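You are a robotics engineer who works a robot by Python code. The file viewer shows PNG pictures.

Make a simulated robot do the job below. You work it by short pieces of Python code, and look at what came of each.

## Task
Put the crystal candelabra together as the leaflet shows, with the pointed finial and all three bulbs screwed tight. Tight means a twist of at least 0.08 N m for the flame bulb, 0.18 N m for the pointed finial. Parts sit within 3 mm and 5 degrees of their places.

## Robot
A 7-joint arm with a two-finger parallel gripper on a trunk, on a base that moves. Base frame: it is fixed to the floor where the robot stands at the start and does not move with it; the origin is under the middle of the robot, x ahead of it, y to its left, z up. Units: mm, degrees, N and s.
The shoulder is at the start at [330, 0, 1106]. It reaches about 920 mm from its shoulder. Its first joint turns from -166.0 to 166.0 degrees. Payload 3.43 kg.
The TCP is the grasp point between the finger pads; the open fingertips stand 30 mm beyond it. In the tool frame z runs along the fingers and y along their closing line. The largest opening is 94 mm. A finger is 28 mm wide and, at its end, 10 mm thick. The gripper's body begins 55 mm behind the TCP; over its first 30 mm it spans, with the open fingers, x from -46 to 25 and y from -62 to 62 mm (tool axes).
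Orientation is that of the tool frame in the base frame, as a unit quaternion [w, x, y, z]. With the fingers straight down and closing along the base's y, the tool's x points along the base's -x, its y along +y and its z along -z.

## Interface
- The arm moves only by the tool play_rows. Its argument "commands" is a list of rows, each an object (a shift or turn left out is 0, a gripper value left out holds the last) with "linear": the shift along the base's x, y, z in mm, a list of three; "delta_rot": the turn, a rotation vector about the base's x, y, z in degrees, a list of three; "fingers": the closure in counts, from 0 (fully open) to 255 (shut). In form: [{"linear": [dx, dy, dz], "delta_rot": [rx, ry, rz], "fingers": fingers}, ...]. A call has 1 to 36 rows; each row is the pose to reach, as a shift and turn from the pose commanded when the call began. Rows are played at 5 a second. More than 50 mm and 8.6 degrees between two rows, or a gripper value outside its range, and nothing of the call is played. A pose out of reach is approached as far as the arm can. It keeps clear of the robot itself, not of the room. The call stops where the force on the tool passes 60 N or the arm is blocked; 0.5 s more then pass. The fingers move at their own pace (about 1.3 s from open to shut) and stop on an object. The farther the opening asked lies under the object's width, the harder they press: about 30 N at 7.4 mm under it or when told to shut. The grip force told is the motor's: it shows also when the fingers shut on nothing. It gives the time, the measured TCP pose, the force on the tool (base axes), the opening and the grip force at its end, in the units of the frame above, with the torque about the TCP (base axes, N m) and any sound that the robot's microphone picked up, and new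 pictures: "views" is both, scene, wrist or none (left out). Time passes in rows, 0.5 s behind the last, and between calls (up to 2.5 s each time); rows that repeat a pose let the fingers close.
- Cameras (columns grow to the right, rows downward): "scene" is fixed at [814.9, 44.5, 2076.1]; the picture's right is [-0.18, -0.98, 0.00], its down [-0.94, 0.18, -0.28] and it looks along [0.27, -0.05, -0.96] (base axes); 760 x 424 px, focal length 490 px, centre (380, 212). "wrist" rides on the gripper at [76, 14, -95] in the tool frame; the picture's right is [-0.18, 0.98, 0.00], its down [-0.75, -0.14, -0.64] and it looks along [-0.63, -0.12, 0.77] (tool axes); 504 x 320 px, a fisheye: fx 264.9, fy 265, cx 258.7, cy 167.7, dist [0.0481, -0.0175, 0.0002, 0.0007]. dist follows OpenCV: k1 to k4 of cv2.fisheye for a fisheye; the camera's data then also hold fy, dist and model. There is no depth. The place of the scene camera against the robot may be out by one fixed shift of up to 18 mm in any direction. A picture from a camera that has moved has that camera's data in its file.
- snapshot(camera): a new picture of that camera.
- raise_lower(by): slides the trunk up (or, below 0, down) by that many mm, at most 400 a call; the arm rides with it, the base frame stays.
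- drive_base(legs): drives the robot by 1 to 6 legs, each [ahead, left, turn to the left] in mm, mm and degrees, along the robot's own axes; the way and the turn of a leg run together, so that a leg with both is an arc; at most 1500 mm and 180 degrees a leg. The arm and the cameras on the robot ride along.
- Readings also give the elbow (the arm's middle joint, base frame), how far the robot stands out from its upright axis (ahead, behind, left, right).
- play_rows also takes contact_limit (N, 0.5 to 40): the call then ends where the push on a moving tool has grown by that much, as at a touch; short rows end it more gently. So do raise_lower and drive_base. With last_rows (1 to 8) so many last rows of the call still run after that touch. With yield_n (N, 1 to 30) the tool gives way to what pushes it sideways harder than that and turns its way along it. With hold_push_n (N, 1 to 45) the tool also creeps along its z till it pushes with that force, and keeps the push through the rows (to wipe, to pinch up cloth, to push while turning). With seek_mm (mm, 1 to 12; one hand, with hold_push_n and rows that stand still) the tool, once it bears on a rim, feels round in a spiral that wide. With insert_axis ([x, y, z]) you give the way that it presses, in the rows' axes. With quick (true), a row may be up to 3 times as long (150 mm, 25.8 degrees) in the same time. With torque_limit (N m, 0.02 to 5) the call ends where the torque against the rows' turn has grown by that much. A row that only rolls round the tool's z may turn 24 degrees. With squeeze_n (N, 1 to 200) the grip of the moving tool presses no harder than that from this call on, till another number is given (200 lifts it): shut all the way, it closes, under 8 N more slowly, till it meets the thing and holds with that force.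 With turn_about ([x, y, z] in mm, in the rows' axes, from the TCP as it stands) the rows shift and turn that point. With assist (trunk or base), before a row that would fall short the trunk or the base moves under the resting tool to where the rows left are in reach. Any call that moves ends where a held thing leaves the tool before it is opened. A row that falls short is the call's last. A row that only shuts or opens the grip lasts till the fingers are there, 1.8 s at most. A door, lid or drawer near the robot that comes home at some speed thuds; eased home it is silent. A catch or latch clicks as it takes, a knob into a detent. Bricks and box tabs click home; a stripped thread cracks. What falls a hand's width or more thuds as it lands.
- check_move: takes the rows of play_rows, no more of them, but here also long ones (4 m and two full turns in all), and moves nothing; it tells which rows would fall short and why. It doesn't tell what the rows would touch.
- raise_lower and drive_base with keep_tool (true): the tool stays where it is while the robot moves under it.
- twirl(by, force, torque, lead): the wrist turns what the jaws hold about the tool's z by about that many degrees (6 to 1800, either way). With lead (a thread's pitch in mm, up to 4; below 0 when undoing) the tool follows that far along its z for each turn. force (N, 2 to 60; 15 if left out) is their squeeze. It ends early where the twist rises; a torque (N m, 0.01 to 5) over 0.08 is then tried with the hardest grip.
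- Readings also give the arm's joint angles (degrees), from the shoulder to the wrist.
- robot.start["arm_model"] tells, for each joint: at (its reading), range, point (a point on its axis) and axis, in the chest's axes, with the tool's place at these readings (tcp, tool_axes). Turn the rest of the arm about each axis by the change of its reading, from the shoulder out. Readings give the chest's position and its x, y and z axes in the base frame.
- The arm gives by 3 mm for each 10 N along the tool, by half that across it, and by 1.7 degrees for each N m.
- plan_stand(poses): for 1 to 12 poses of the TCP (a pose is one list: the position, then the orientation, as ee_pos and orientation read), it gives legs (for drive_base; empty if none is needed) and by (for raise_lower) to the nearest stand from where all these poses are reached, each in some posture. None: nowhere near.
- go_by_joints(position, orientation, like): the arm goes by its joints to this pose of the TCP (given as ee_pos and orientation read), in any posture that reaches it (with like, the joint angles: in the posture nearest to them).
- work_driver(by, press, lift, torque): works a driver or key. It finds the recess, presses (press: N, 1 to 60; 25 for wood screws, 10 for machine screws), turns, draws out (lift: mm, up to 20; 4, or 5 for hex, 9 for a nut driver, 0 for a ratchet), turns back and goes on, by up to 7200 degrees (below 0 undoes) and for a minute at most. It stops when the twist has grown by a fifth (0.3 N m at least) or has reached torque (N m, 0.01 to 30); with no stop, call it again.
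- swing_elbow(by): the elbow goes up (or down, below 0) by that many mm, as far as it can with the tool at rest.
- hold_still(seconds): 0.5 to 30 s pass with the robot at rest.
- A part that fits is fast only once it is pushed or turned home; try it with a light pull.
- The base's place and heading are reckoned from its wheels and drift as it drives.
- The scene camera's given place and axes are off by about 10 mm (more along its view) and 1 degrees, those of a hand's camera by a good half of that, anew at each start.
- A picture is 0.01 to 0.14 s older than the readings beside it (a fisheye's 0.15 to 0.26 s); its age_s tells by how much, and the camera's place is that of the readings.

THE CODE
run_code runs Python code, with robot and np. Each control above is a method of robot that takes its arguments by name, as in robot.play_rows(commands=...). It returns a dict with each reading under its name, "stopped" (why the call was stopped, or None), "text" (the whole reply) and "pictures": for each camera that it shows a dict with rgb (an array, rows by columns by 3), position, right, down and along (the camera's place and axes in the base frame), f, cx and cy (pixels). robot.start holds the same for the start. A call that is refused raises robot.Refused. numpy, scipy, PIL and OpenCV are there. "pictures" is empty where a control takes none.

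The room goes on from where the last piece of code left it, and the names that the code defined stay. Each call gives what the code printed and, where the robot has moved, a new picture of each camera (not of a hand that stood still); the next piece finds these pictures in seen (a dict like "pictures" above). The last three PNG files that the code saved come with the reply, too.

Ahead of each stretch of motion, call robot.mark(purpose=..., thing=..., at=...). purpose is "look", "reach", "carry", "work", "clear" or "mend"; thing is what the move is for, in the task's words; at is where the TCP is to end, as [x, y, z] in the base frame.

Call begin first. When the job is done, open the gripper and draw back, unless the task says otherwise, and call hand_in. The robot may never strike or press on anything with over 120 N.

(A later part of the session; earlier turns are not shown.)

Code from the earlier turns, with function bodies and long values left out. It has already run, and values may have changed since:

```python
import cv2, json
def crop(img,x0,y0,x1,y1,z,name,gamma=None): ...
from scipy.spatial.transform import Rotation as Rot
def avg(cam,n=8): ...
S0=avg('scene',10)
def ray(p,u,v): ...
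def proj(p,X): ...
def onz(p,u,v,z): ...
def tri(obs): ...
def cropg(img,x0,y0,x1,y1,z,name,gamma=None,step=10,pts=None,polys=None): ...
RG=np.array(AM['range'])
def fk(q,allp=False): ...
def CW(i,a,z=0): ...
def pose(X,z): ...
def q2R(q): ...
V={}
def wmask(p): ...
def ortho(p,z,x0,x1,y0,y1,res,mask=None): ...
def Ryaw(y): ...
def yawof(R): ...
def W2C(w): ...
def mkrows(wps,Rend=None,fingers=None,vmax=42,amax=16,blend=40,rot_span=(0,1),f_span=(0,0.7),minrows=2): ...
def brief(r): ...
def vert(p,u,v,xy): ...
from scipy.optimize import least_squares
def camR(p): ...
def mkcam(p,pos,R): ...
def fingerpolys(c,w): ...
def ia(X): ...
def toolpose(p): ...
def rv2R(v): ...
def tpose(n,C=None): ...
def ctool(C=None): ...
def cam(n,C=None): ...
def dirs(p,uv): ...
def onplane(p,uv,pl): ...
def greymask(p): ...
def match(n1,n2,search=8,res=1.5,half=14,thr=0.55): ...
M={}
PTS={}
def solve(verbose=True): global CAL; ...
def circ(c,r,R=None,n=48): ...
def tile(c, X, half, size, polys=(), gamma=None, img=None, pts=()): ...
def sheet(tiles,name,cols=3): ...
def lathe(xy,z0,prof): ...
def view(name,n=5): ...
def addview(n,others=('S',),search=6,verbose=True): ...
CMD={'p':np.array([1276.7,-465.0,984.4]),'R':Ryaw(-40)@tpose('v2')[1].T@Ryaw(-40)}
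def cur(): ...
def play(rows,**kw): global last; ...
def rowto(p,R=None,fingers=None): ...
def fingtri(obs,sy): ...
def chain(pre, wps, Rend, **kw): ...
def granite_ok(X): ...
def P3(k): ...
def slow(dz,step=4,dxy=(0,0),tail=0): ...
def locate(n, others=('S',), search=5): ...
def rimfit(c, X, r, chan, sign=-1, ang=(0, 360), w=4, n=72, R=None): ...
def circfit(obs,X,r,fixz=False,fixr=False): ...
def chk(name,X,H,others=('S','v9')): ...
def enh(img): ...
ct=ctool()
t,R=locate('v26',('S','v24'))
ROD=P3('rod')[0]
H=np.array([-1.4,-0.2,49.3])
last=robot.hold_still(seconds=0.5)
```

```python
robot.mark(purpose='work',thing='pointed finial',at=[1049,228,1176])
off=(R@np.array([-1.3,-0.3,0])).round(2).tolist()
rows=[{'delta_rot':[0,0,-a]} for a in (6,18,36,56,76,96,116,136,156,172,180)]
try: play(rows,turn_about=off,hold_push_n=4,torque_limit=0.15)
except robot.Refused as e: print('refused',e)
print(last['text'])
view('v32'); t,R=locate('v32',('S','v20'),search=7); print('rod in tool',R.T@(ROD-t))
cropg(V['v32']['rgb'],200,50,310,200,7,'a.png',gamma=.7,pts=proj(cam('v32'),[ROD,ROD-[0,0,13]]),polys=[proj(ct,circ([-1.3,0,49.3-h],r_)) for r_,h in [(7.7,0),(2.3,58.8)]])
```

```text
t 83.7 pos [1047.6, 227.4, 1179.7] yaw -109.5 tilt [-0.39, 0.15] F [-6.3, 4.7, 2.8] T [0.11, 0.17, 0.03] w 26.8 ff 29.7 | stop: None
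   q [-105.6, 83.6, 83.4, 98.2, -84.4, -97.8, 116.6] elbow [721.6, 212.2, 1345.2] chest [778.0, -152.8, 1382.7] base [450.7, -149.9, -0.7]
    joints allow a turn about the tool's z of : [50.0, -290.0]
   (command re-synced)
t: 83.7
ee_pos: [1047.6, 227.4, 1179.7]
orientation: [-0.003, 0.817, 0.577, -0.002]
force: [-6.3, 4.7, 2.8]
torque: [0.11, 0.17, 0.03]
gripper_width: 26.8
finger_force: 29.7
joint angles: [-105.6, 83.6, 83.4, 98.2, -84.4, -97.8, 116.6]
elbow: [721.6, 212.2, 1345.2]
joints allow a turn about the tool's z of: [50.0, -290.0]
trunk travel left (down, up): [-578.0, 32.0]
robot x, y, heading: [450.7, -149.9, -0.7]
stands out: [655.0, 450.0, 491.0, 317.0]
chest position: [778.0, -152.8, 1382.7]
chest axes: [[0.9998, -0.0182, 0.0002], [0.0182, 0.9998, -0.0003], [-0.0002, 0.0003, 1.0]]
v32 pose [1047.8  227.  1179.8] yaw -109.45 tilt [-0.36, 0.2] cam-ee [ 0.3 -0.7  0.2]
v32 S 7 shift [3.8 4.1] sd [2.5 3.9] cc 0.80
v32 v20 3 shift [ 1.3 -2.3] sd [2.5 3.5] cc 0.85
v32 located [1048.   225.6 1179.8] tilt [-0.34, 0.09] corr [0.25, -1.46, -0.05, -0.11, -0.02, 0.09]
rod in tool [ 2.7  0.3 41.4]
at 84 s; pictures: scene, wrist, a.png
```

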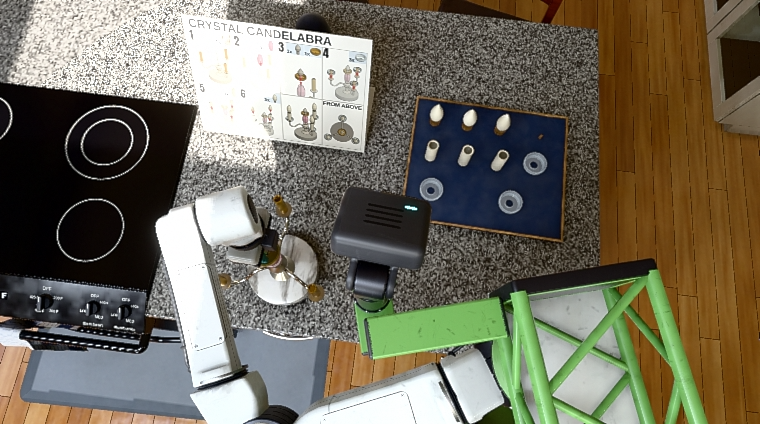

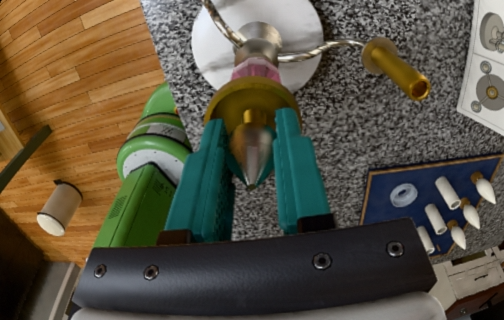

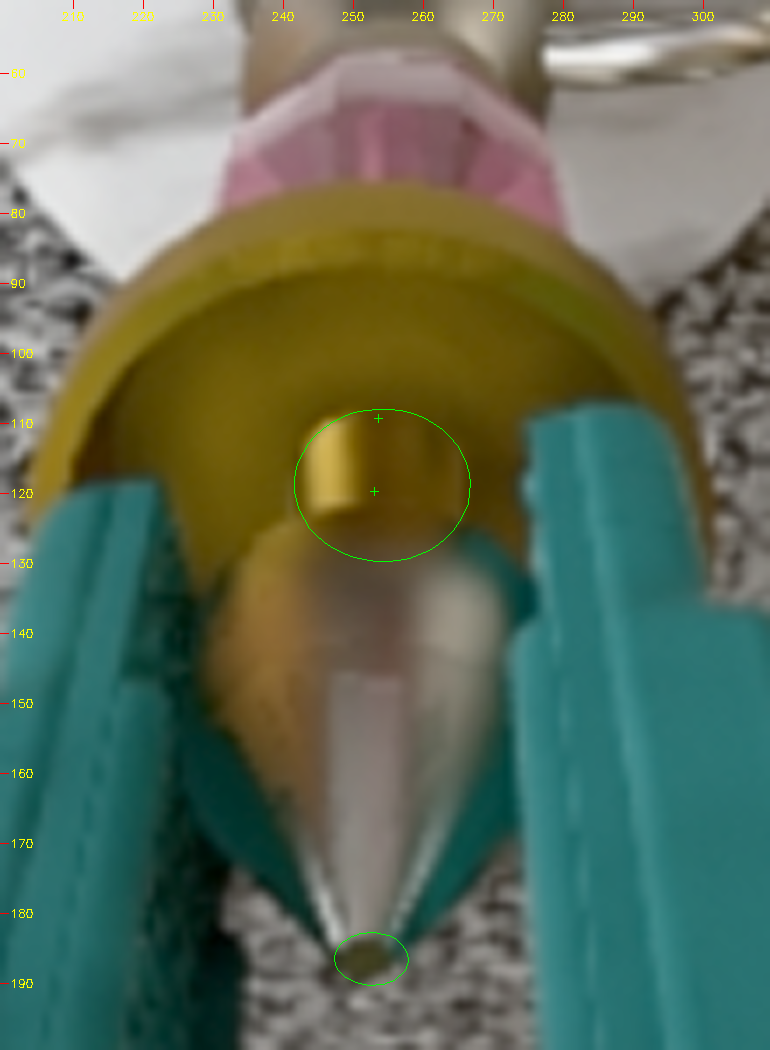

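```python
play([{'fingers':W2C(37)}])
view('v33'); t,R=locate('v33',('S','v20'),search=9); print('rod in tool',R.T@(ROD-t))
cropg(V['v33']['rgb'],200,50,310,200,7,'a.png',gamma=.7,pts=proj(cam('v33'),[ROD+[0,0,51],ROD-[0,0,13]]))
S33=avg('scene',6); cS=cam('S')
sheet([tile(cS,P3(k)[0],22,400,[circ(P3(k)[0],8.5)],img=im) for im in (S0['rgb'],S33['rgb']) for k in ('pN','pF','pL')],'b.png')
sheet([tile(cam('v33'),P3('pF')[0]-[0,0,30],45,700,[circ(P3('pF')[0],8.5)])],'c.png',1)
```

```text
t 85.3 pos [1048.2, 227.6, 1178.4] yaw -109.5 tilt [-0.39, 0.15] F [-0.2, -0.5, -0.1] T [-0.04, 0.0, 0.0] w 36.5 ff 0.1 | stop: None
   q [-105.6, 83.6, 83.4, 98.1, -84.4, -97.7, 116.8] elbow [721.6, 212.2, 1345.2] chest [778.4, -153.0, 1382.6] base [450.6, -149.9, -0.8]
    mean force : [-0.18, -0.35, 0.41]
    joints allow a turn about the tool's z of : [50.0, -290.0]
   cmd [1047.6  227.4 1179.7] meas-cmd [ 0.6  0.2 -1.3]
v33 pose [1048.1  228.3 1178.3] yaw -109.39 tilt [-0.4, 0.22] cam-ee [-0.2  1.5 -0.3]
v33 S 74 shift [ 2.3 -1.6] sd [0.8 2.1] cc 0.88
v33 v20 9 shift [ 2.8 -0.9] sd [0.3 0.6] cc 0.94
v33 located [1050.   228.8 1179.2] tilt [-0.33, 0.1] corr [1.86, 0.45, 0.98, -0.12, -0.07, -0.09]
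rod in tool [-1.  -0.5 40.9]
at 85 s; pictures: scene, wrist, a.png, b.png, c.png
```

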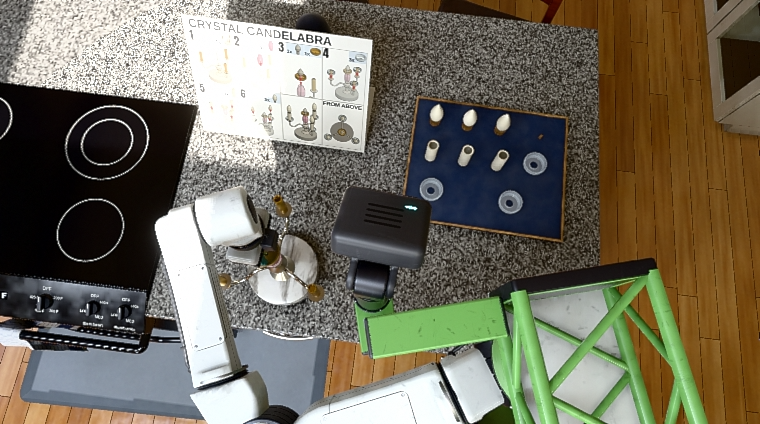

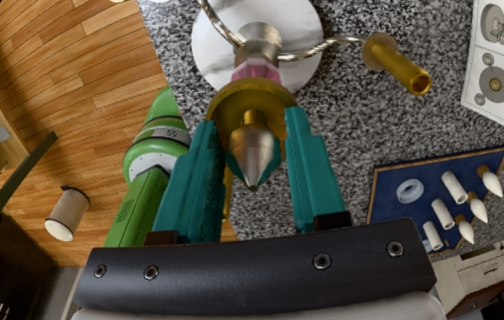

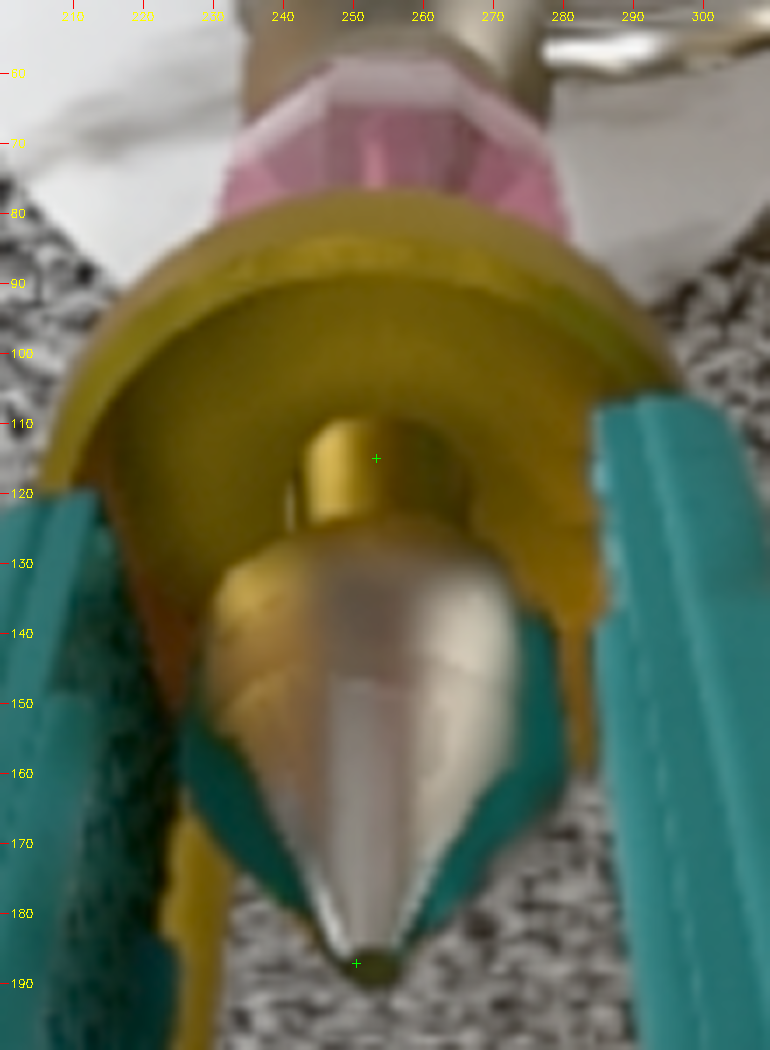

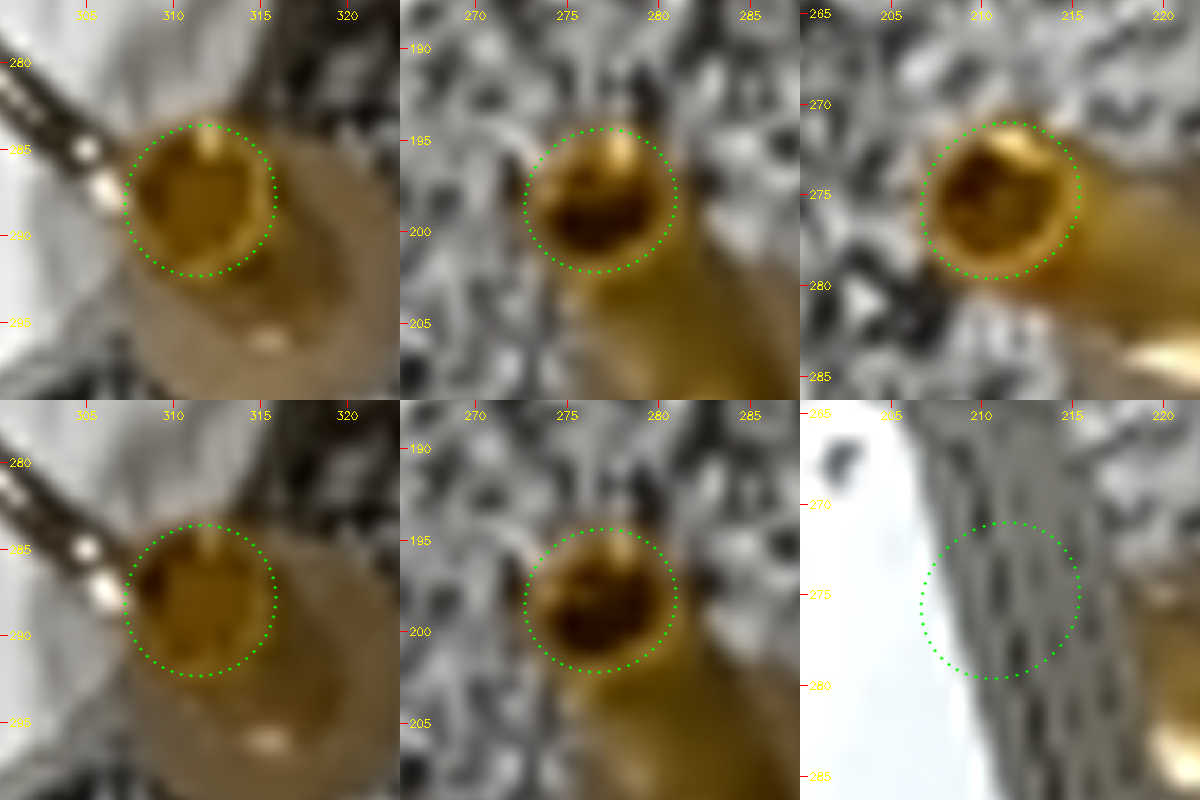

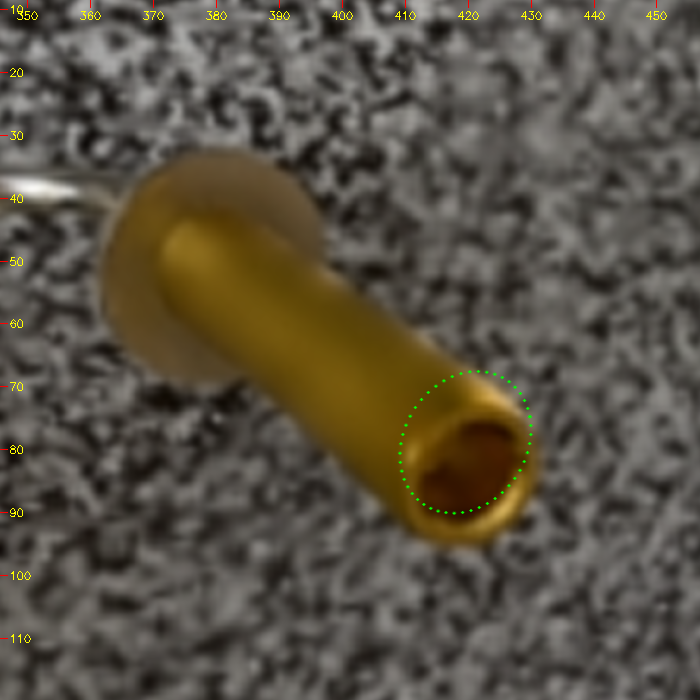

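```python
sheet([tile(cam(n),P3(k)[0]+[0,0,2],16,400,[]) for n,k in (('v22','pF'),('v23','pF'),('v30','pF'),('v31','pF'),('v33','pF'),('v27','pL'),('v30','pL'),('v31','pL'),('v15','pL'),('v16','pL'),('v17','pL'),('v27','pF'))],'a.png',4)
```

```text
at 85 s; pictures: a.png
```

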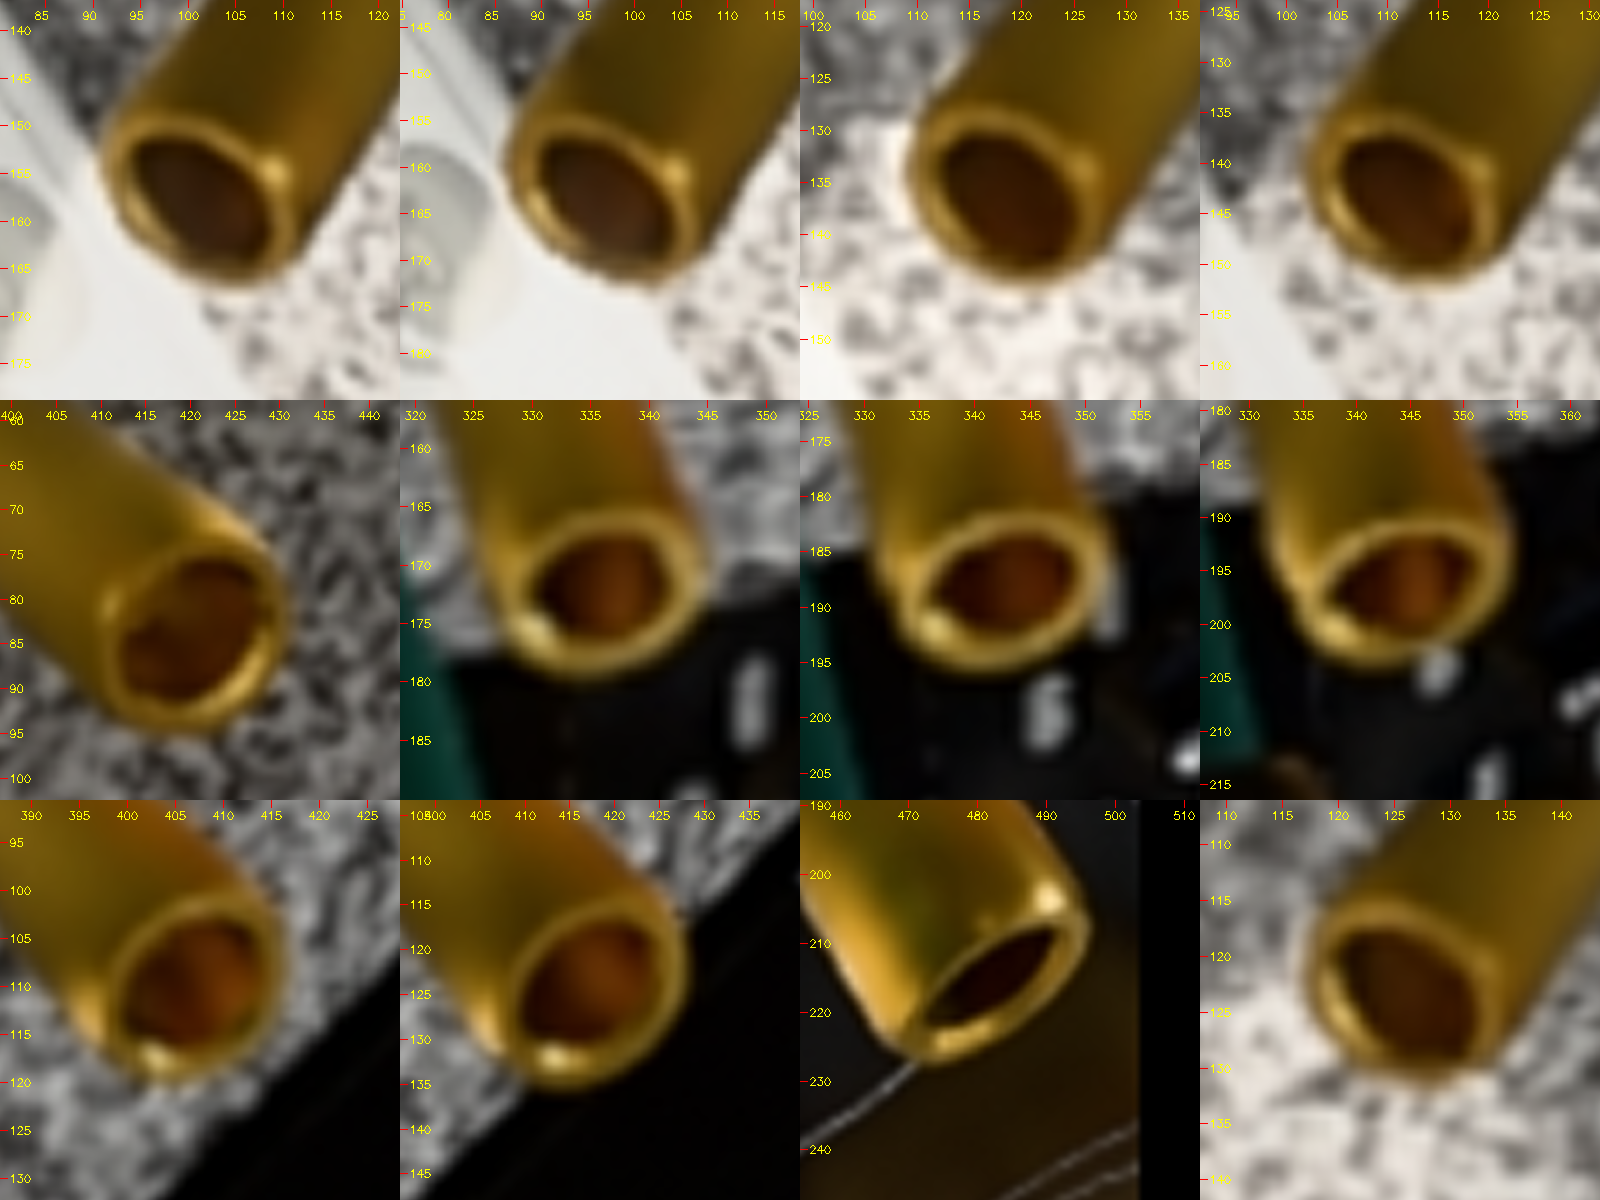

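```python
def tilepix(c,X,half,size,x,y):
    uv=proj(c,X)[0]; hp=max(6,half*c['f']/np.linalg.norm(np.array(X)-c['position'])*1.05); z=size/(2*hp); return uv+(np.array([x,y])-size/2)/z
picks=[('v22','pF',199,202),('v23','pF',205,201),('v30','pF',206,197),('v31','pF',207,201),('v33','pF',194,231),('v27','pL',202,190),('v30','pL',204,191),('v31','pL',203,190),('v15','pL',190,188),('v16','pL',191,190),('v17','pL',196,180),('v27','pF',211,193)]
new=[(k,(n,*tilepix(cam(n),P3(k)[0]+[0,0,2],16,400,x,y))) for n,k,x,y in picks]
PTS['pL']=[o for o in PTS['pL'] if o[0]!='v17']
for k,o in new: PTS[k].append(o)
for k in list(M):
    if k[0] in('v21','v28','v29','v29b','v32','v24','v25','v26'): M.pop(k)
M['v33','S']=match('v33','S',search=4); M['v33','v20']=match('v33','v20',search=4); M['v33','v9']=match('v33','v9',search=4)
solve()
for k in PTS: print(k,P3(k))
Ps=np.array([P3(k)[0] for k in ('pN','pL','pF')]); print(Ps.mean(0),np.linalg.norm((Ps-Ps.mean(0))[:,:2],axis=1))
ROD=P3('rod')[0]; ct=ctool()
for n in ('v31','v33'): t,R=tpose(n); print(n,t,R.T@(ROD-t))
print('finial in tool v33',onz(ct,253,188,-9.5),onz(ct,254,120.3,49.3))
```

```text
v33 S 70 shift [0.  0.1] sd [0.2 0.5] cc 0.88
v33 v20 10 shift [-0.   0.2] sd [0.2 0.1] cc 0.93
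v33 v9 44 shift [0.1 0.1] sd [0.1 0.1] cc 0.96
he [2.41, 2.41, 1.83, -0.08, -0.37, -0.61] +- [0.26, 0.2, 0.86, 0.02, 0.03, 0.05]
sc [-1.68, 9.82, 3.26, -0.9, -0.44, 0.52] +- [0.82, 0.84, 1.08, 0.04, 0.04, 0.04]
pl [913.16, 0.05, 0.1] +- [0.94, 0.03, 0.02]
fg [0.01, -0.04] +- [0.28, 0.69]
v0 [-1.23, 3.47, -0.33, -0.03, -0.02, -0.32]
v1 [0.16, 0.8, 0.54, -0.0, -0.04, -0.02]
v10 [-0.79, -0.41, -0.84, 0.04, 0.02, -0.07]
v14 [0.31, 0.59, -0.89, 0.07, -0.05, -0.01]
v15 [0.94, -0.33, 0.36, -0.07, -0.03, -0.06]
v16 [-0.1, 0.19, 0.14, 0.0, 0.0, 0.0]
v17 [0.35, -0.11, -0.24, 0.06, -0.09, -0.09]
v18 [-0.58, 0.91, -0.38, -0.01, 0.0, 0.11]
v2 [0.23, 0.32, -0.07, 0.03, 0.04, 0.0]
v20 [-0.11, 0.43, -0.21, -0.05, 0.05, 0.04]
v22 [-0.04, 0.05, 0.08, -0.02, 0.03, -0.0]
v23 [-0.41, 0.01, 0.15, 0.04, 0.09, 0.08]
v27 [-0.95, -0.96, 0.32, -0.03, 0.04, -0.01]
v3 [0.03, -0.96, -0.04, -0.05, 0.11, 0.05]
v30 [0.02, -0.68, 0.15, -0.02, 0.05, -0.05]
v31 [0.77, -0.76, 0.52, 0.03, -0.06, 0.05]
v33 [0.49, 0.05, 0.71, -0.07, -0.05, -0.1]
v9 [-0.3, 0.81, -0.14, -0.15, 0.01, 0.09]
{'he': 0.58, 'sc': 0.54, 'pl': 1.64, 'fg': 0.04, 'v1-S': 0.22, 'v2-S': 0.13, 'v2-v1': 0.25, 'v0-S': 0.4, 'v3-S': 0.16, 'v3-v2': 0.13, 'v3-v1': 0.2, 'v9-S': 0.35, 'v9-v0': 0.61, 'v9-v1': 0.27, 'v10-S': 0.34, 'v10-v9': 0.35, 'v14-S': 0.31, 'v14-v9': 0.32, 'v15-S': 0.31, 'v15-v9': 0.45, 'v17-S': 0.31, 'v17-v9': 0.3, 'v18-S': 0.56, 'v18-v1': 0.26, 'v20-S': 0.26, 'v20-v9': 0.25, 'v22-S': 0.24, 'v22-v20': 0.19, 'v23-S': 0.21, 'v23-v20': 0.16, 'v27-S': 0.25, 'v27-v20': 0.17, 'v30-S': 0.21, 'v30-v20': 0.15, 'v31-S': 0.23, 'v31-v20': 0.16, 'v33-S': 0.34, 'v33-v20': 0.22, 'v33-v9': 0.2, 'fing': 0.74, 'ptpinktop': 1.44, 'ptrod': 0.94, 'ptseat': 0.5, 'ptpL': 0.67, 'ptpLseat': 0.41, 'ptpN': 0.39, 'ptpF': 0.59, 'ptgold': 0.44}
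pinktop (array([1277.8, -463.9, 1008.5]), [0.86, 0.23, 0.66])
rod (array([1048. ,  228.3, 1139.3]), [0.23, 0.57, 0.82, 0.1, 0.57, 0.4, 0.42])
seat (array([1049.4,  228.8, 1033.4]), [0.7, 0.14, 0.32, 0.49])
pL (array([1022.1,  339.9, 1118.7]), [0.29, 0.78, 0.27, 0.25, 0.43, 0.34, 0.27, 0.12, 0.36])
pLseat (array([1023.2,  342.4, 1037.3]), [0.41, 0.41])
pN (array([ 964.2,  149.9, 1115. ]), [0.52, 0.52])
pF (array([1158.1,  194.9, 1118. ]), [0.49, 0.42, 0.31, 0.17, 0.11, 0.29, 0.51, 0.42])
gold (array([1167. , -244.1,  924.1]), [0.71, 0.44, 0.54, 0.24])
[1048.1  228.2 1117.2] [114.8 114.6 114.9]
v31 [1047.9  227.9 1180.4] [-0.4  0.1 41.1]
v33 [1048.6  228.4 1179. ] [-0.3 -0.3 39.7]
finial in tool v33 [-2.4  0.2 -9.5] [-1.9  0.1 49.3]
at 85 s; pictures: none, as the robot has not moved
```

```python
t,R=tpose('v33'); CMD['p']=t.copy(); CMD['R']=Ryaw(-109.7)
angs=[10,32,55,78,101,124,147,169,179.7]
rows=[{'linear':[round(-0.8*a/180,2),round(0.3*a/180,2),0],'delta_rot':[0,0,a]} for a in angs]
try: play(rows)
except robot.Refused as e: print('refused',e); raise
last=robot.twirl(by=1800,force=15,torque=0.25,lead=1.0); brief(last); print(last['text'])
view('v34'); t,R=locate('v34',('S','v20'),search=9); print('rod in tool',R.T@(ROD-t))
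cropg(V['v34']['rgb'],200,50,310,200,7,'a.png',gamma=.7,pts=proj(cam('v34'),[ROD+[0,0,51],ROD-[0,0,13]]))
```

```text
t 87.5 pos [1048.3, 228.2, 1179.2] yaw 69.8 tilt [0.03, 0.16] F [-1.1, -0.8, 0.6] T [-0.02, 0.0, -0.01] w 36.5 ff 0.1 | stop: None
   q [-105.7, 83.0, 82.8, 98.4, -83.9, -98.1, -62.7] elbow [720.5, 214.9, 1341.0] chest [778.1, -153.5, 1382.4] base [450.6, -149.9, -0.8]
    joints allow a turn about the tool's z of : [230.0, -110.0]
   cmd [1047.8  228.7 1179. ] meas-cmd [ 0.5 -0.5  0.2]
t 153.1 pos [1048.4, 228.4, 1174.2] yaw 65.1 tilt [0.23, 0.28] F [0.2, 0.6, 1.0] T [0.0, 0.0, -0.01] w 42.9 ff 0.1 | stop: the twist at the wrist rose to the torque asked for
   q [-102.0, 66.3, 65.4, 99.2, -67.8, -116.0, -52.8] elbow [744.9, 192.2, 1249.6] chest [778.1, -153.5, 1382.5] base [450.7, -149.9, -0.8]
    mean force : [-0.28, -0.22, 0.29]
    fingers rolled : 1321.0
    strokes : 11
t: 153.1
ee_pos: [1048.4, 228.4, 1174.2]
orientation: [0.003, -0.538, 0.843, 0.001]
force: [0.2, 0.6, 1.0]
mean force: [-0.28, -0.22, 0.29]
torque: [0.0, 0.0, -0.01]
gripper_width: 42.9
finger_force: 0.1
joint angles: [-102.0, 66.3, 65.4, 99.2, -67.8, -116.0, -52.8]
elbow: [744.9, 192.2, 1249.6]
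trunk travel left (down, up): [-578.0, 32.0]
robot x, y, heading: [450.7, -149.9, -0.8]
stands out: [647.0, 450.0, 494.0, 317.0]
chest position: [778.1, -153.5, 1382.5]
chest axes: [[0.9998, -0.0184, -0.0001], [0.0184, 0.9998, -0.0002], [0.0001, 0.0002, 1.0]]
fingers rolled: 1321.0
strokes: 11
stopped: the twist at the wrist rose to the torque asked for
v34 pose [1048.1  228.5 1174.5] yaw 65.11 tilt [0.11, 0.24] cam-ee [-0.5  0.1  0.7]
v34 S 60 shift [-0.2 -0.6] sd [0.4 0.3] cc 0.90
v34 v20 45 shift [-0.1 -0.6] sd [0.3 0.3] cc 0.92
v34 located [1048.1  228.3 1174.6] tilt [0.13, 0.22] corr [-0.05, -0.14, 0.11, -0.02, -0.02, -0.14]
rod in tool [ 0.2  0.1 35.4]
at 153 s; pictures: scene, wrist, a.png
```

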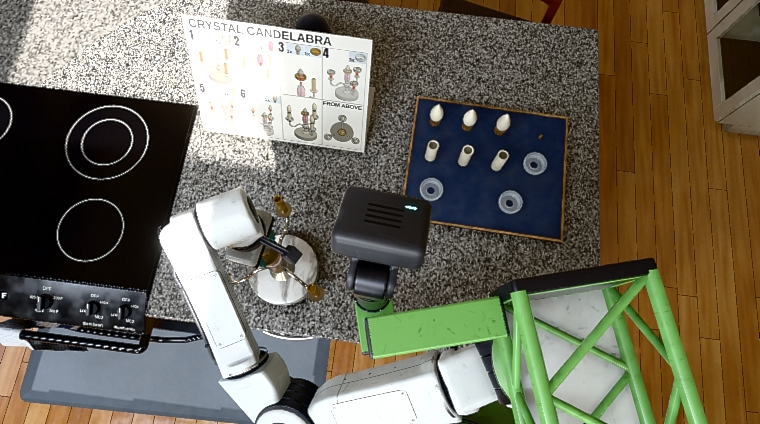

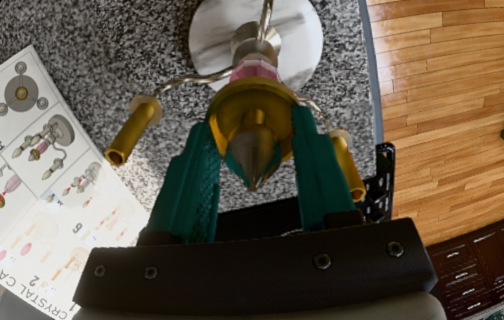

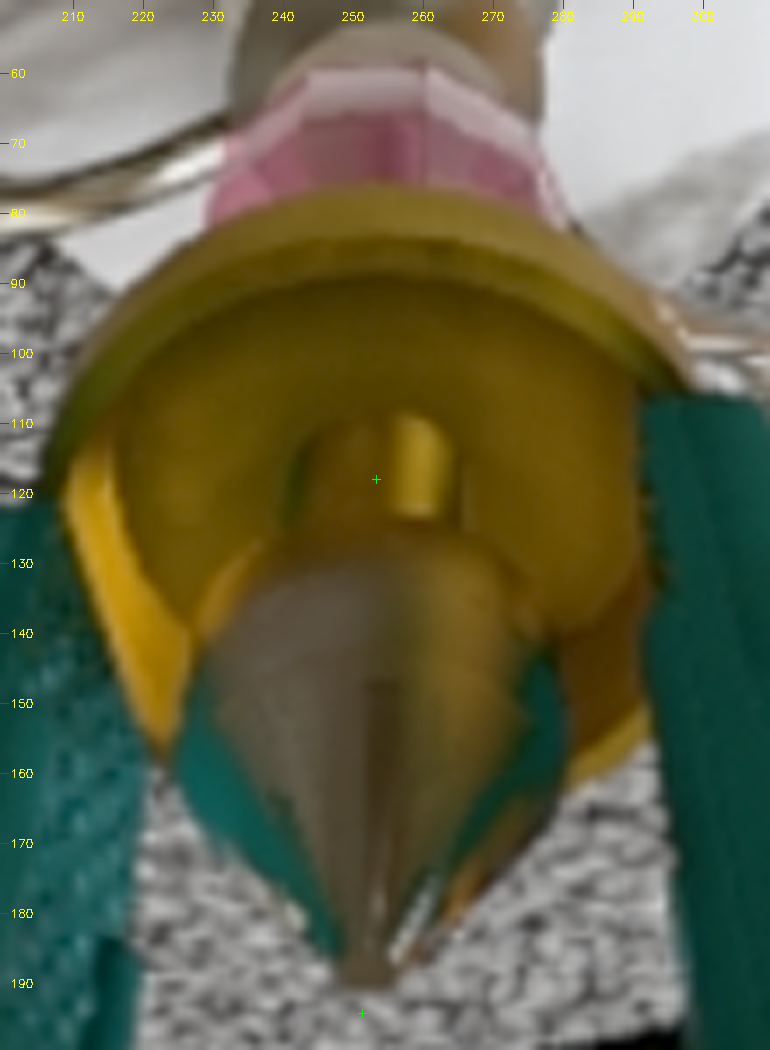

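```python
S34=avg('scene',6); cS=cam('S')
def sshift(img,X,h=6):
    u,v=proj(cS,X)[0].round().astype(int); f=lambda I:(I[...,0].astype(np.float32)-I[...,2])/(I.astype(np.float32).sum(2)+30)
    cc=cv2.matchTemplate(f(img)[v-h-4:v+h+5,u-h-4:u+h+5],f(S0['rgb'])[v-h:v+h+1,u-h:u+h+1],cv2.TM_CCOEFF_NORMED); j,i=np.unravel_index(cc.argmax(),cc.shape)
    if min(i,j)==0 or max(i,j)==8: return (i-4,j-4,'edge')
    return (round(float(i-4+0.5*(cc[j,i-1]-cc[j,i+1])/(cc[j,i-1]-2*cc[j,i]+cc[j,i+1])),2),round(float(j-4+0.5*(cc[j-1,i]-cc[j+1,i])/(cc[j-1,i]-2*cc[j,i]+cc[j+1,i])),2),round(float(cc.max()),2))
print([sshift(S34['rgb'],P3(k)[0]) for k in ('pN','pF')], proj(cam('v34'),P3('pF')[0]))
for n in ('v24','v25','v26','v19'): locate(n,('S','v1','v33'))
G0={'g1':[1184.3,-155.8],'g2':[1119.5,-339.3],'g3':[1205.5,-424.5]}
ts=[]
for k,ns in (('g1',('v18','v19','v1','S')),('g2',('v18','v25','v24','S')),('g3',('v3','v18','v1','S'))):
    for n in ns: ts.append(tile(cam(n),[*G0[k],930],40,400,lathe(G0[k],921,[(9.5,0),(9.5,3),(29.5,16.5)]),gamma=.8))
sheet(ts,'a.png',4)
sheet([tile(cam('v34'),P3('pF')[0],25,500,[circ(P3('pF')[0],8.5)])],'c.png',1)
```

```text
[(-0.16, 0.03, 0.97), (0.02, -0.07, 1.0)] [[115.  157.2]]
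v24 S 7 shift [-0.1  0.3] sd [0.8 0.4] cc 0.84
v24 v1 2 shift [0.  0.2] sd [0.4 0.8] cc 0.73
v24 v33 none
v24 located [1050.9 -408.7 1020.8] tilt [-0.22, 0.01] corr [0.07, -0.25, -0.13, -0.01, 0.02, -0.05]
v25 S 4 shift [0.  0.2] sd [0.2 0.1] cc 0.95
v25 v1 1 shift [0.9 0.6] sd [0. 0.] cc 0.85
v25 v33 none
v25 located [1056.  -416.2  969.7] tilt [-0.22, 0.09] corr [0.37, -0.06, 0.23, -0.01, 0.0, 0.02]
v26 S 4 shift [-0.1  0.1] sd [0. 0.] cc 0.95
v26 v1 1 shift [0.5 0.8] sd [0. 0.] cc 0.85
v26 v33 none
v26 located [1053.3 -414.1  968.8] tilt [0.11, -0.11] corr [0.01, 0.08, -0.24, 0.01, 0.0, 0.01]
v19 S 4 shift [ 0.3 -0.5] sd [0.3 0.8] cc 0.90
v19 v1 none
v19 v33 2 shift [-0.   0.1] sd [0.1 0.1] cc 0.88
v19 located [1167.1 -245.5  952.3] tilt [-0.01, 0.07] corr [-0.26, 0.79, -0.22, 0.11, -0.02, 0.01]
at 153 s; pictures: a.png, c.png
```

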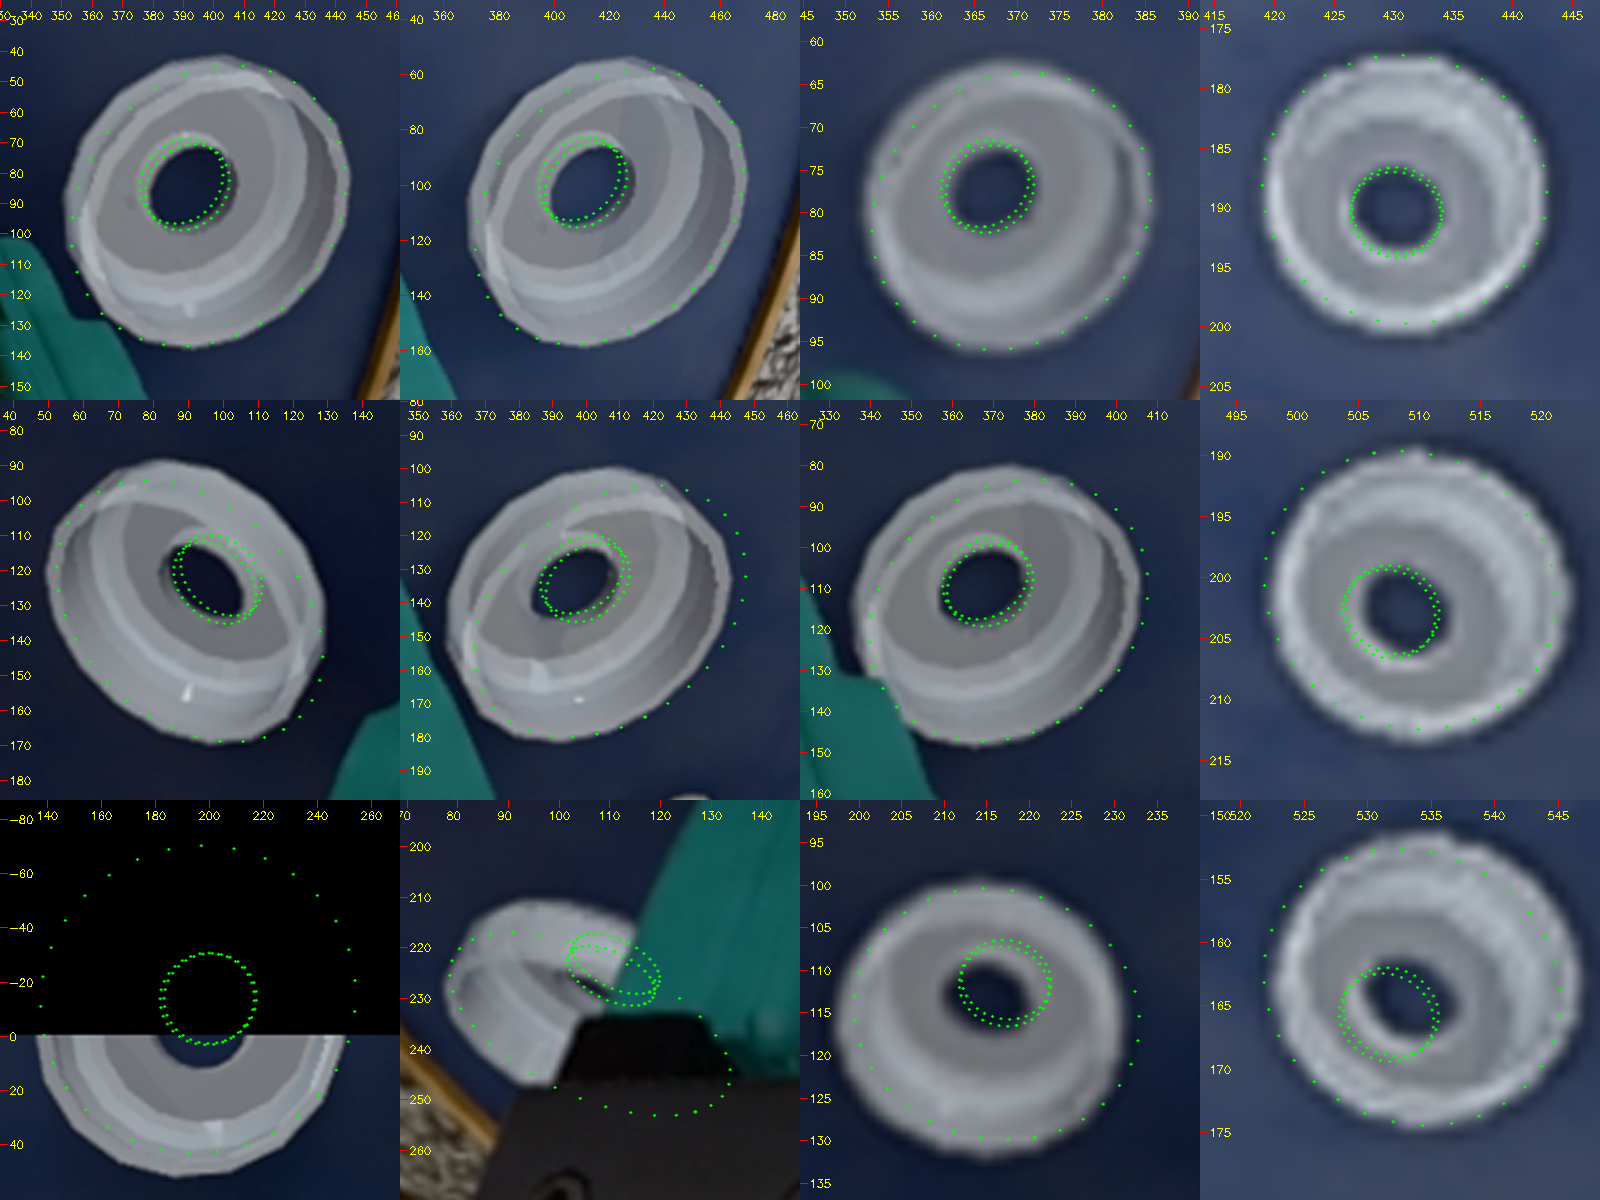

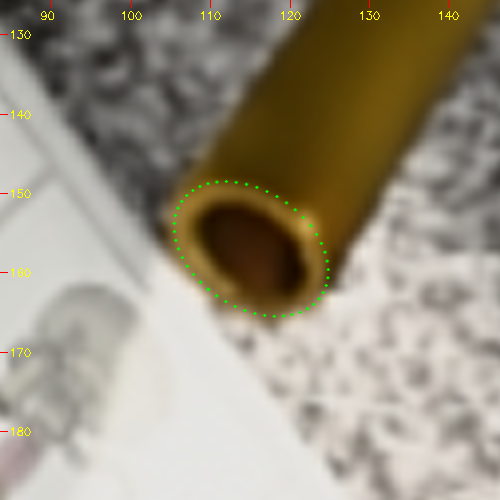

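```python
def darkcent(c,X,r):
    uv=proj(c,X)[0]; g=c['rgb'].astype(float).mean(2); Z=4
    g=cv2.resize(g,None,fx=Z,fy=Z,interpolation=cv2.INTER_CUBIC); m=np.zeros(g.shape,np.uint8); cv2.fillPoly(m,[((proj(c,circ(X,r))+.5)*Z-.5).round().astype(np.int32)],1)
    vals=g[m>0]; th=(np.percentile(vals,8)+np.percentile(vals,75))/2; b=((g<th)&(m>0)).astype(np.uint8)
    n,lab,st,ce=cv2.connectedComponentsWithStats(b); k=1+st[1:,4].argmax(); return (ce[k]+.5)/Z-.5
G0={'g1':[1184.3,-155.8],'g2':[1119,-340.8],'g3':[1207.5,-427.5]}; G={}
for k,ns in (('g1',('v18','v19','v1','S','v9','v10','v33')),('g2',('v18','v19','v25','v24','v1','S')),('g3',('v1','S'))):
    ob=[(cam(n),*darkcent(cam(n),[*G0[k],922.5],14)) for n in ns]; X,e=tri(ob); print(k,X,e)
    G[k]=X if k!='g3' else np.mean([onz(*o,G['g2'][2]) for o in ob],0)
print(G)
FAC={}
for k,n,ang in (('g1','v18',(-60,150)),('g1','v19',(-60,150)),('g2','v25',(-70,130)),('g2','v18',(-190,0)),('g3','v3',(-125,45))):
    c=cam(n); X=np.r_[G[k][:2],937.3]; uv=rimfit(c,X,29.2,[1,1,1],ang=ang,w=4,n=240); P=onplane(c,uv,[937.3,0,0])-X; th=np.arctan2(P[:,1],P[:,0]); rr=np.hypot(P[:,0],P[:,1]); best=[]
    for N in (12,14,16,18):
        A=np.stack([np.ones_like(th),np.cos(th),np.sin(th),np.cos(2*th),np.sin(2*th),np.cos(N*th),np.sin(N*th)],1); co=np.linalg.lstsq(A,rr,rcond=None)[0]; best.append((round(float(np.hypot(*co[5:])),2),N,round(float(np.degrees(np.arctan2(co[6],co[5]))/N),1)))
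    print(k,n,rr.mean().round(2),max(best)); FAC[k]=max(best)
def ik(p,R,q0,elbz=None,chest=None):
    ch=np.array(chest if chest is not None else last['chest position']); CA=np.array(last['chest axes']).T
    def res(q):
        pp,Rt,pts=fk(q,True); o=[(CA@pp+ch-p),Rot.from_matrix(CA@Rt@R.T).as_rotvec()*300,(q-q0)*.003]
        if elbz is not None: o.append([((CA@pts[3]+ch)[2]-elbz)*.2])
        return np.concatenate(o)
    return least_squares(res,np.clip(q0,RG[:,0]+.1,RG[:,1]-.1),bounds=(RG[:,0],RG[:,1])).x
def fkw(q):
    ch=np.array(last['chest position']); CA=np.array(last['chest axes']).T; pp,Rt,pts=fk(q,True); return CA@pp+ch,CA@Rt,pts@CA.T+ch
qa=ik(np.array([1048,228,1235]),Ryaw(65),np.array(last['joint angles']),1310); qb=ik(np.array([1184,-156,1060]),Ryaw(-17),qa,1380); print(qa,qb)
for s_ in np.linspace(0,1,11):
    p,Rt,pts=fkw(qa+s_*(qb-qa)); print(p,pts[3],np.degrees(Rt[:2,2]))
```

```text
g1 [1183.9 -155.3  925.5] [0.18, 0.32, 0.34, 0.52, 0.31, 0.16, 0.28]
g2 [1118.5 -341.5  923.8] [0.73, 0.36, 0.58, 0.86, 0.44, 0.6]
g3 [1207.4 -428.8  924.8] [0.14, 0.14]
{'g1': array([1183.9, -155.3,  925.5]), 'g2': array([1118.5, -341.5,  923.8]), 'g3': array([1207.8, -429.1,  923.8])}
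g1 v18 30.04 (0.14, 16, -2.2)
g1 v19 30.35 (0.11, 16, -1.6)
g2 v25 29.11 (0.23, 16, -10.7)
g2 v18 29.9 (0.21, 16, -10.6)
g3 v3 29.03 (0.22, 16, 6.6)
[-101.6   76.4   66.4   97.4  -78.4 -114.6  -56.5] [-52.7  91.6 110.4 107.4 -85.2 -70.1 -39.3]
[1048.  228. 1235.] [ 745.   210.6 1310. ] [ 0. -0.]
[1089.4  195.4 1219.6] [ 777.1  213.5 1317.1] [0.2 1. ]
[1124.8  158.6 1203.2] [ 809.2  213.3 1324.1] [0.6 1.7]
[1153.9  118.7 1186. ] [ 841.1  210.2 1331. ] [1.  2.2]
[1176.3   76.8 1168.2] [ 872.4  204.3 1338. ] [1.4 2.3]
[1192.1   34.2 1149.9] [ 903.   195.6 1344.9] [1.6 2.2]
[1201.5   -8.1 1131.4] [ 932.5  184.3 1351.9] [1.7 1.8]
[1204.7  -49.1 1112.9] [ 960.7  170.5 1358.8] [1.6 1.4]
[1202.4  -87.9 1094.7] [ 987.5  154.3 1365.8] [1.3 0.9]
[1195.3 -123.7 1077. ] [1012.6  136.  1372.9] [0.7 0.4]
[1184. -156. 1060.] [1035.9  115.6 1380. ] [ 0. -0.]
at 153 s; pictures: none, as the robot has not moved
```

```python
def R2q(R):
    x,y,z,w=Rot.from_matrix(R).as_quat(); return [float(w),float(x),float(y),float(z)]
def gojoints(p,R,elbz):
    global last
    qb=ik(np.array(p,float),R,np.array(last['joint angles']),elbz)
    last=robot.go_by_joints(position=[float(x) for x in p],orientation=R2q(R),like=[float(x) for x in qb]); brief(last)
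    CMD['p']=np.array(p,float); CMD['R']=R.copy(); print('   meas-cmd',np.array(last['ee_pos'])-CMD['p'])
t,R=tpose('v34'); CMD['p']=t.copy(); CMD['R']=Ryaw(65.1)
robot.mark(purpose='clear',thing='pointed finial',at=[1048,228,1240])
play(mkrows([[t[0],t[1],1240]],None,W2C(76),amax=14,f_span=(0.05,1)))
g=np.array([1184.0,-155.3,953.5])
robot.mark(purpose='reach',thing='glass drip pan',at=g.tolist())
if not last['stopped'] and last['ee_pos'][2]>1232:
    gojoints([g[0],g[1],1040],Ryaw(9.3),1375)
```

```text
t 154.5 pos [1047.4, 228.0, 1240.2] yaw 65.1 tilt [0.23, 0.28] F [0.7, -0.1, 0.3] T [0.01, -0.02, 0.01] w 75.8 ff 0.0 | stop: None
   q [-103.6, 81.8, 71.8, 97.5, -83.6, -108.9, -57.5] elbow [733.6, 214.9, 1343.3] chest [779.0, -153.5, 1383.3] base [450.7, -149.9, -0.8]
    joints allow a turn about the tool's z of : [230.0, -110.0]
   cmd [1048.1  228.3 1240. ] meas-cmd [-0.7 -0.3  0.2]
Traceback (most recent call last):
  File "code62", line 15, in <module>
    gojoints([g[0],g[1],1040],Ryaw(9.3),1375)
    ~~~~~~~~^^^^^^^^^^^^^^^^^^^^^^^^^^^^^^^^^
  File "code62", line 7, in gojoints
    last=robot.go_by_joints(position=[float(x) for x in p],orientation=R2q(R),like=[float(x) for x in qb]); brief(last)
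Refused: it found no way there; nothing moved
at 154 s; pictures: scene, wrist
```

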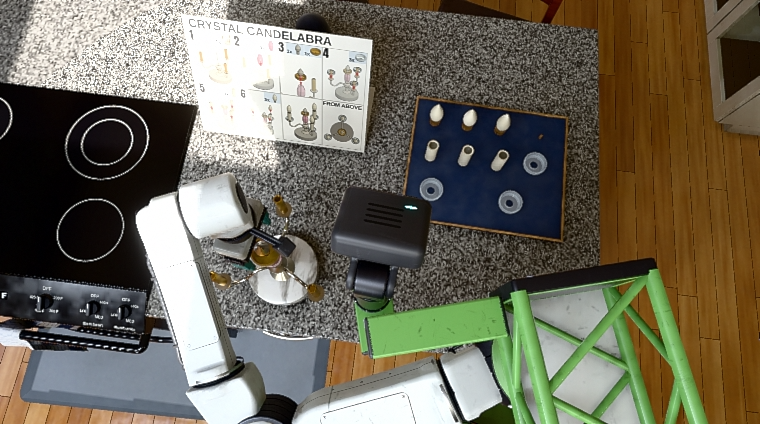

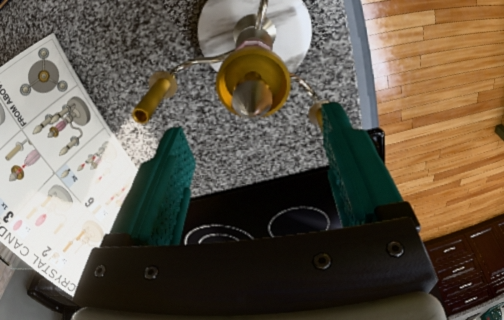

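```python
view('v35'); locate('v35',('S','v20'))
for ez in (1345,1325,1305):
    try: gojoints([g[0],g[1],1030],Ryaw(9.3),ez); print(ez); break
    except robot.Refused as e: print(ez,e)
```

```text
v35 pose [1047.6  227.9 1239.8] yaw 65.09 tilt [0.02, 0.21] cam-ee [ 0.4 -0.2 -0.8]
v35 S 92 shift [-1.1  1.5] sd [0.3 0.3] cc 0.94
v35 v20 43 shift [-1.   1.7] sd [0.2 0.2] cc 0.96
v35 located [1046.9  229.2 1239.4] tilt [0.02, 0.26] corr [-0.72, 1.35, -0.41, 0.05, 0.0, 0.01]
t 155.8 pos [1102.4, 186.2, 1217.3] yaw 56.7 tilt [-2.42, 3.51] F [-0.3, -0.1, -0.5] T [0.0, -0.01, -0.04] w 75.8 ff 0.0 | stop: the force on the tool passed its limit at 70 N (the readings are from after the stop); the commanded pose is now the measured one
   q [-94.8, 85.1, 78.0, 98.0, -83.3, -105.2, -59.3] elbow [789.0, 218.8, 1356.3] chest [779.3, -151.4, 1378.8] base [450.5, -149.8, -0.7]
    stops so far : 1, the hardest at 70 N
   meas-cmd [-81.6 341.5 187.3]
1345
at 156 s; hardest force stop 70 N; pictures: scene, wrist
```

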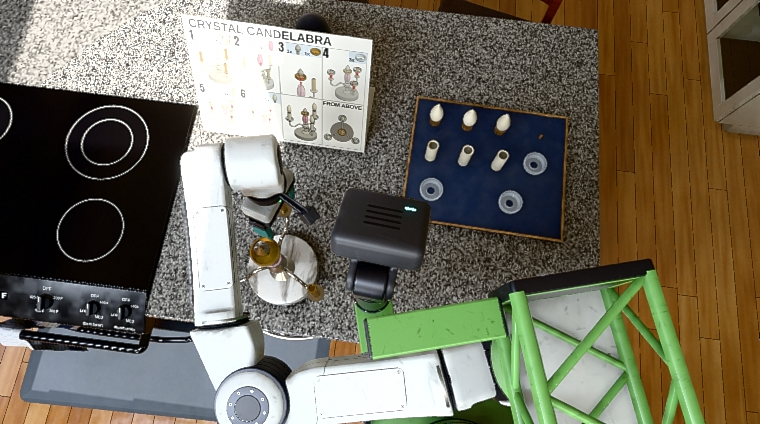

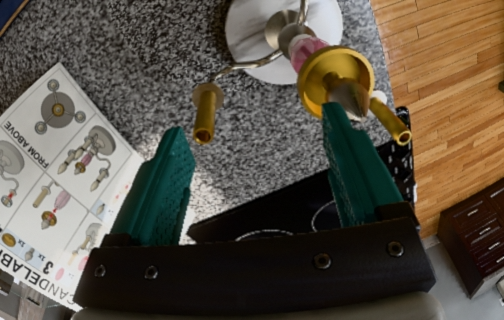

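```python
print(last['text'])
view('v36'); t,R=locate('v36',('S','v20'),search=9)
S36=avg('scene',6); print([sshift(S36['rgb'],P3(k)[0]) for k in ('pN',)])
ts=[]
for n in ('v35','v36'):
    c=cam(n)
    ts+=[tile(c,P3('pF')[0],25,450,[circ(P3('pF')[0],8.5)]),tile(c,P3('pL')[0],25,450,[circ(P3('pL')[0],8.5)]),tile(c,ROD+[0,0,15],42,450,[circ(ROD+[0,0,0],29.2),circ(ROD+[0,0,47],2.3)])]
sheet(ts,'a.png')
for s in (1,-1): print([ (t+R@np.array([x,s*y,30])).round(0).tolist() for x in (14,-14) for y in (38,48)])
```

```text
t: 155.8
ee_pos: [1102.4, 186.2, 1217.3]
orientation: [-0.004, -0.475, 0.879, 0.037]
force: [-0.3, -0.1, -0.5]
torque: [0.0, -0.01, -0.04]
gripper_width: 75.8
finger_force: 0.0
joint angles: [-94.8, 85.1, 78.0, 98.0, -83.3, -105.2, -59.3]
elbow: [789.0, 218.8, 1356.3]
trunk travel left (down, up): [-576.0, 34.0]
robot x, y, heading: [450.5, -149.8, -0.7]
stands out: [706.0, 450.0, 460.0, 317.0]
chest position: [779.3, -151.4, 1378.8]
chest axes: [[0.9999, -0.017, -0.0001], [0.017, 0.9999, -0.0001], [0.0001, 0.0001, 1.0]]
stops so far: 1, the hardest at 70 N
stopped: the force on the tool passed its limit at 70 N (the readings are from after the stop); the commanded pose is now the measured one
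v36 pose [1102.5  186.5 1216.8] yaw 56.77 tilt [-2.42, 3.37] cam-ee [ 0.1  0.5 -1. ]
v36 S 82 shift [-7.2  4.6] sd [1.3 1. ] cc 0.93
v36 v20 26 shift [-8.1  4.5] sd [0.9 0.8] cc 0.94
v36 located [1099.3  188.3 1217.3] tilt [-3.17, 4.0] corr [-3.21, 1.89, 0.49, 0.61, 0.77, -0.27]
[(-0.16, 0.02, 0.98)]
[[1058.0, 200.0, 1190.0], [1050.0, 205.0, 1191.0], [1074.0, 223.0, 1191.0], [1065.0, 228.0, 1192.0]]
[[1121.0, 158.0, 1184.0], [1130.0, 152.0, 1183.0], [1137.0, 181.0, 1185.0], [1145.0, 176.0, 1184.0]]
at 156 s; pictures: a.png
```

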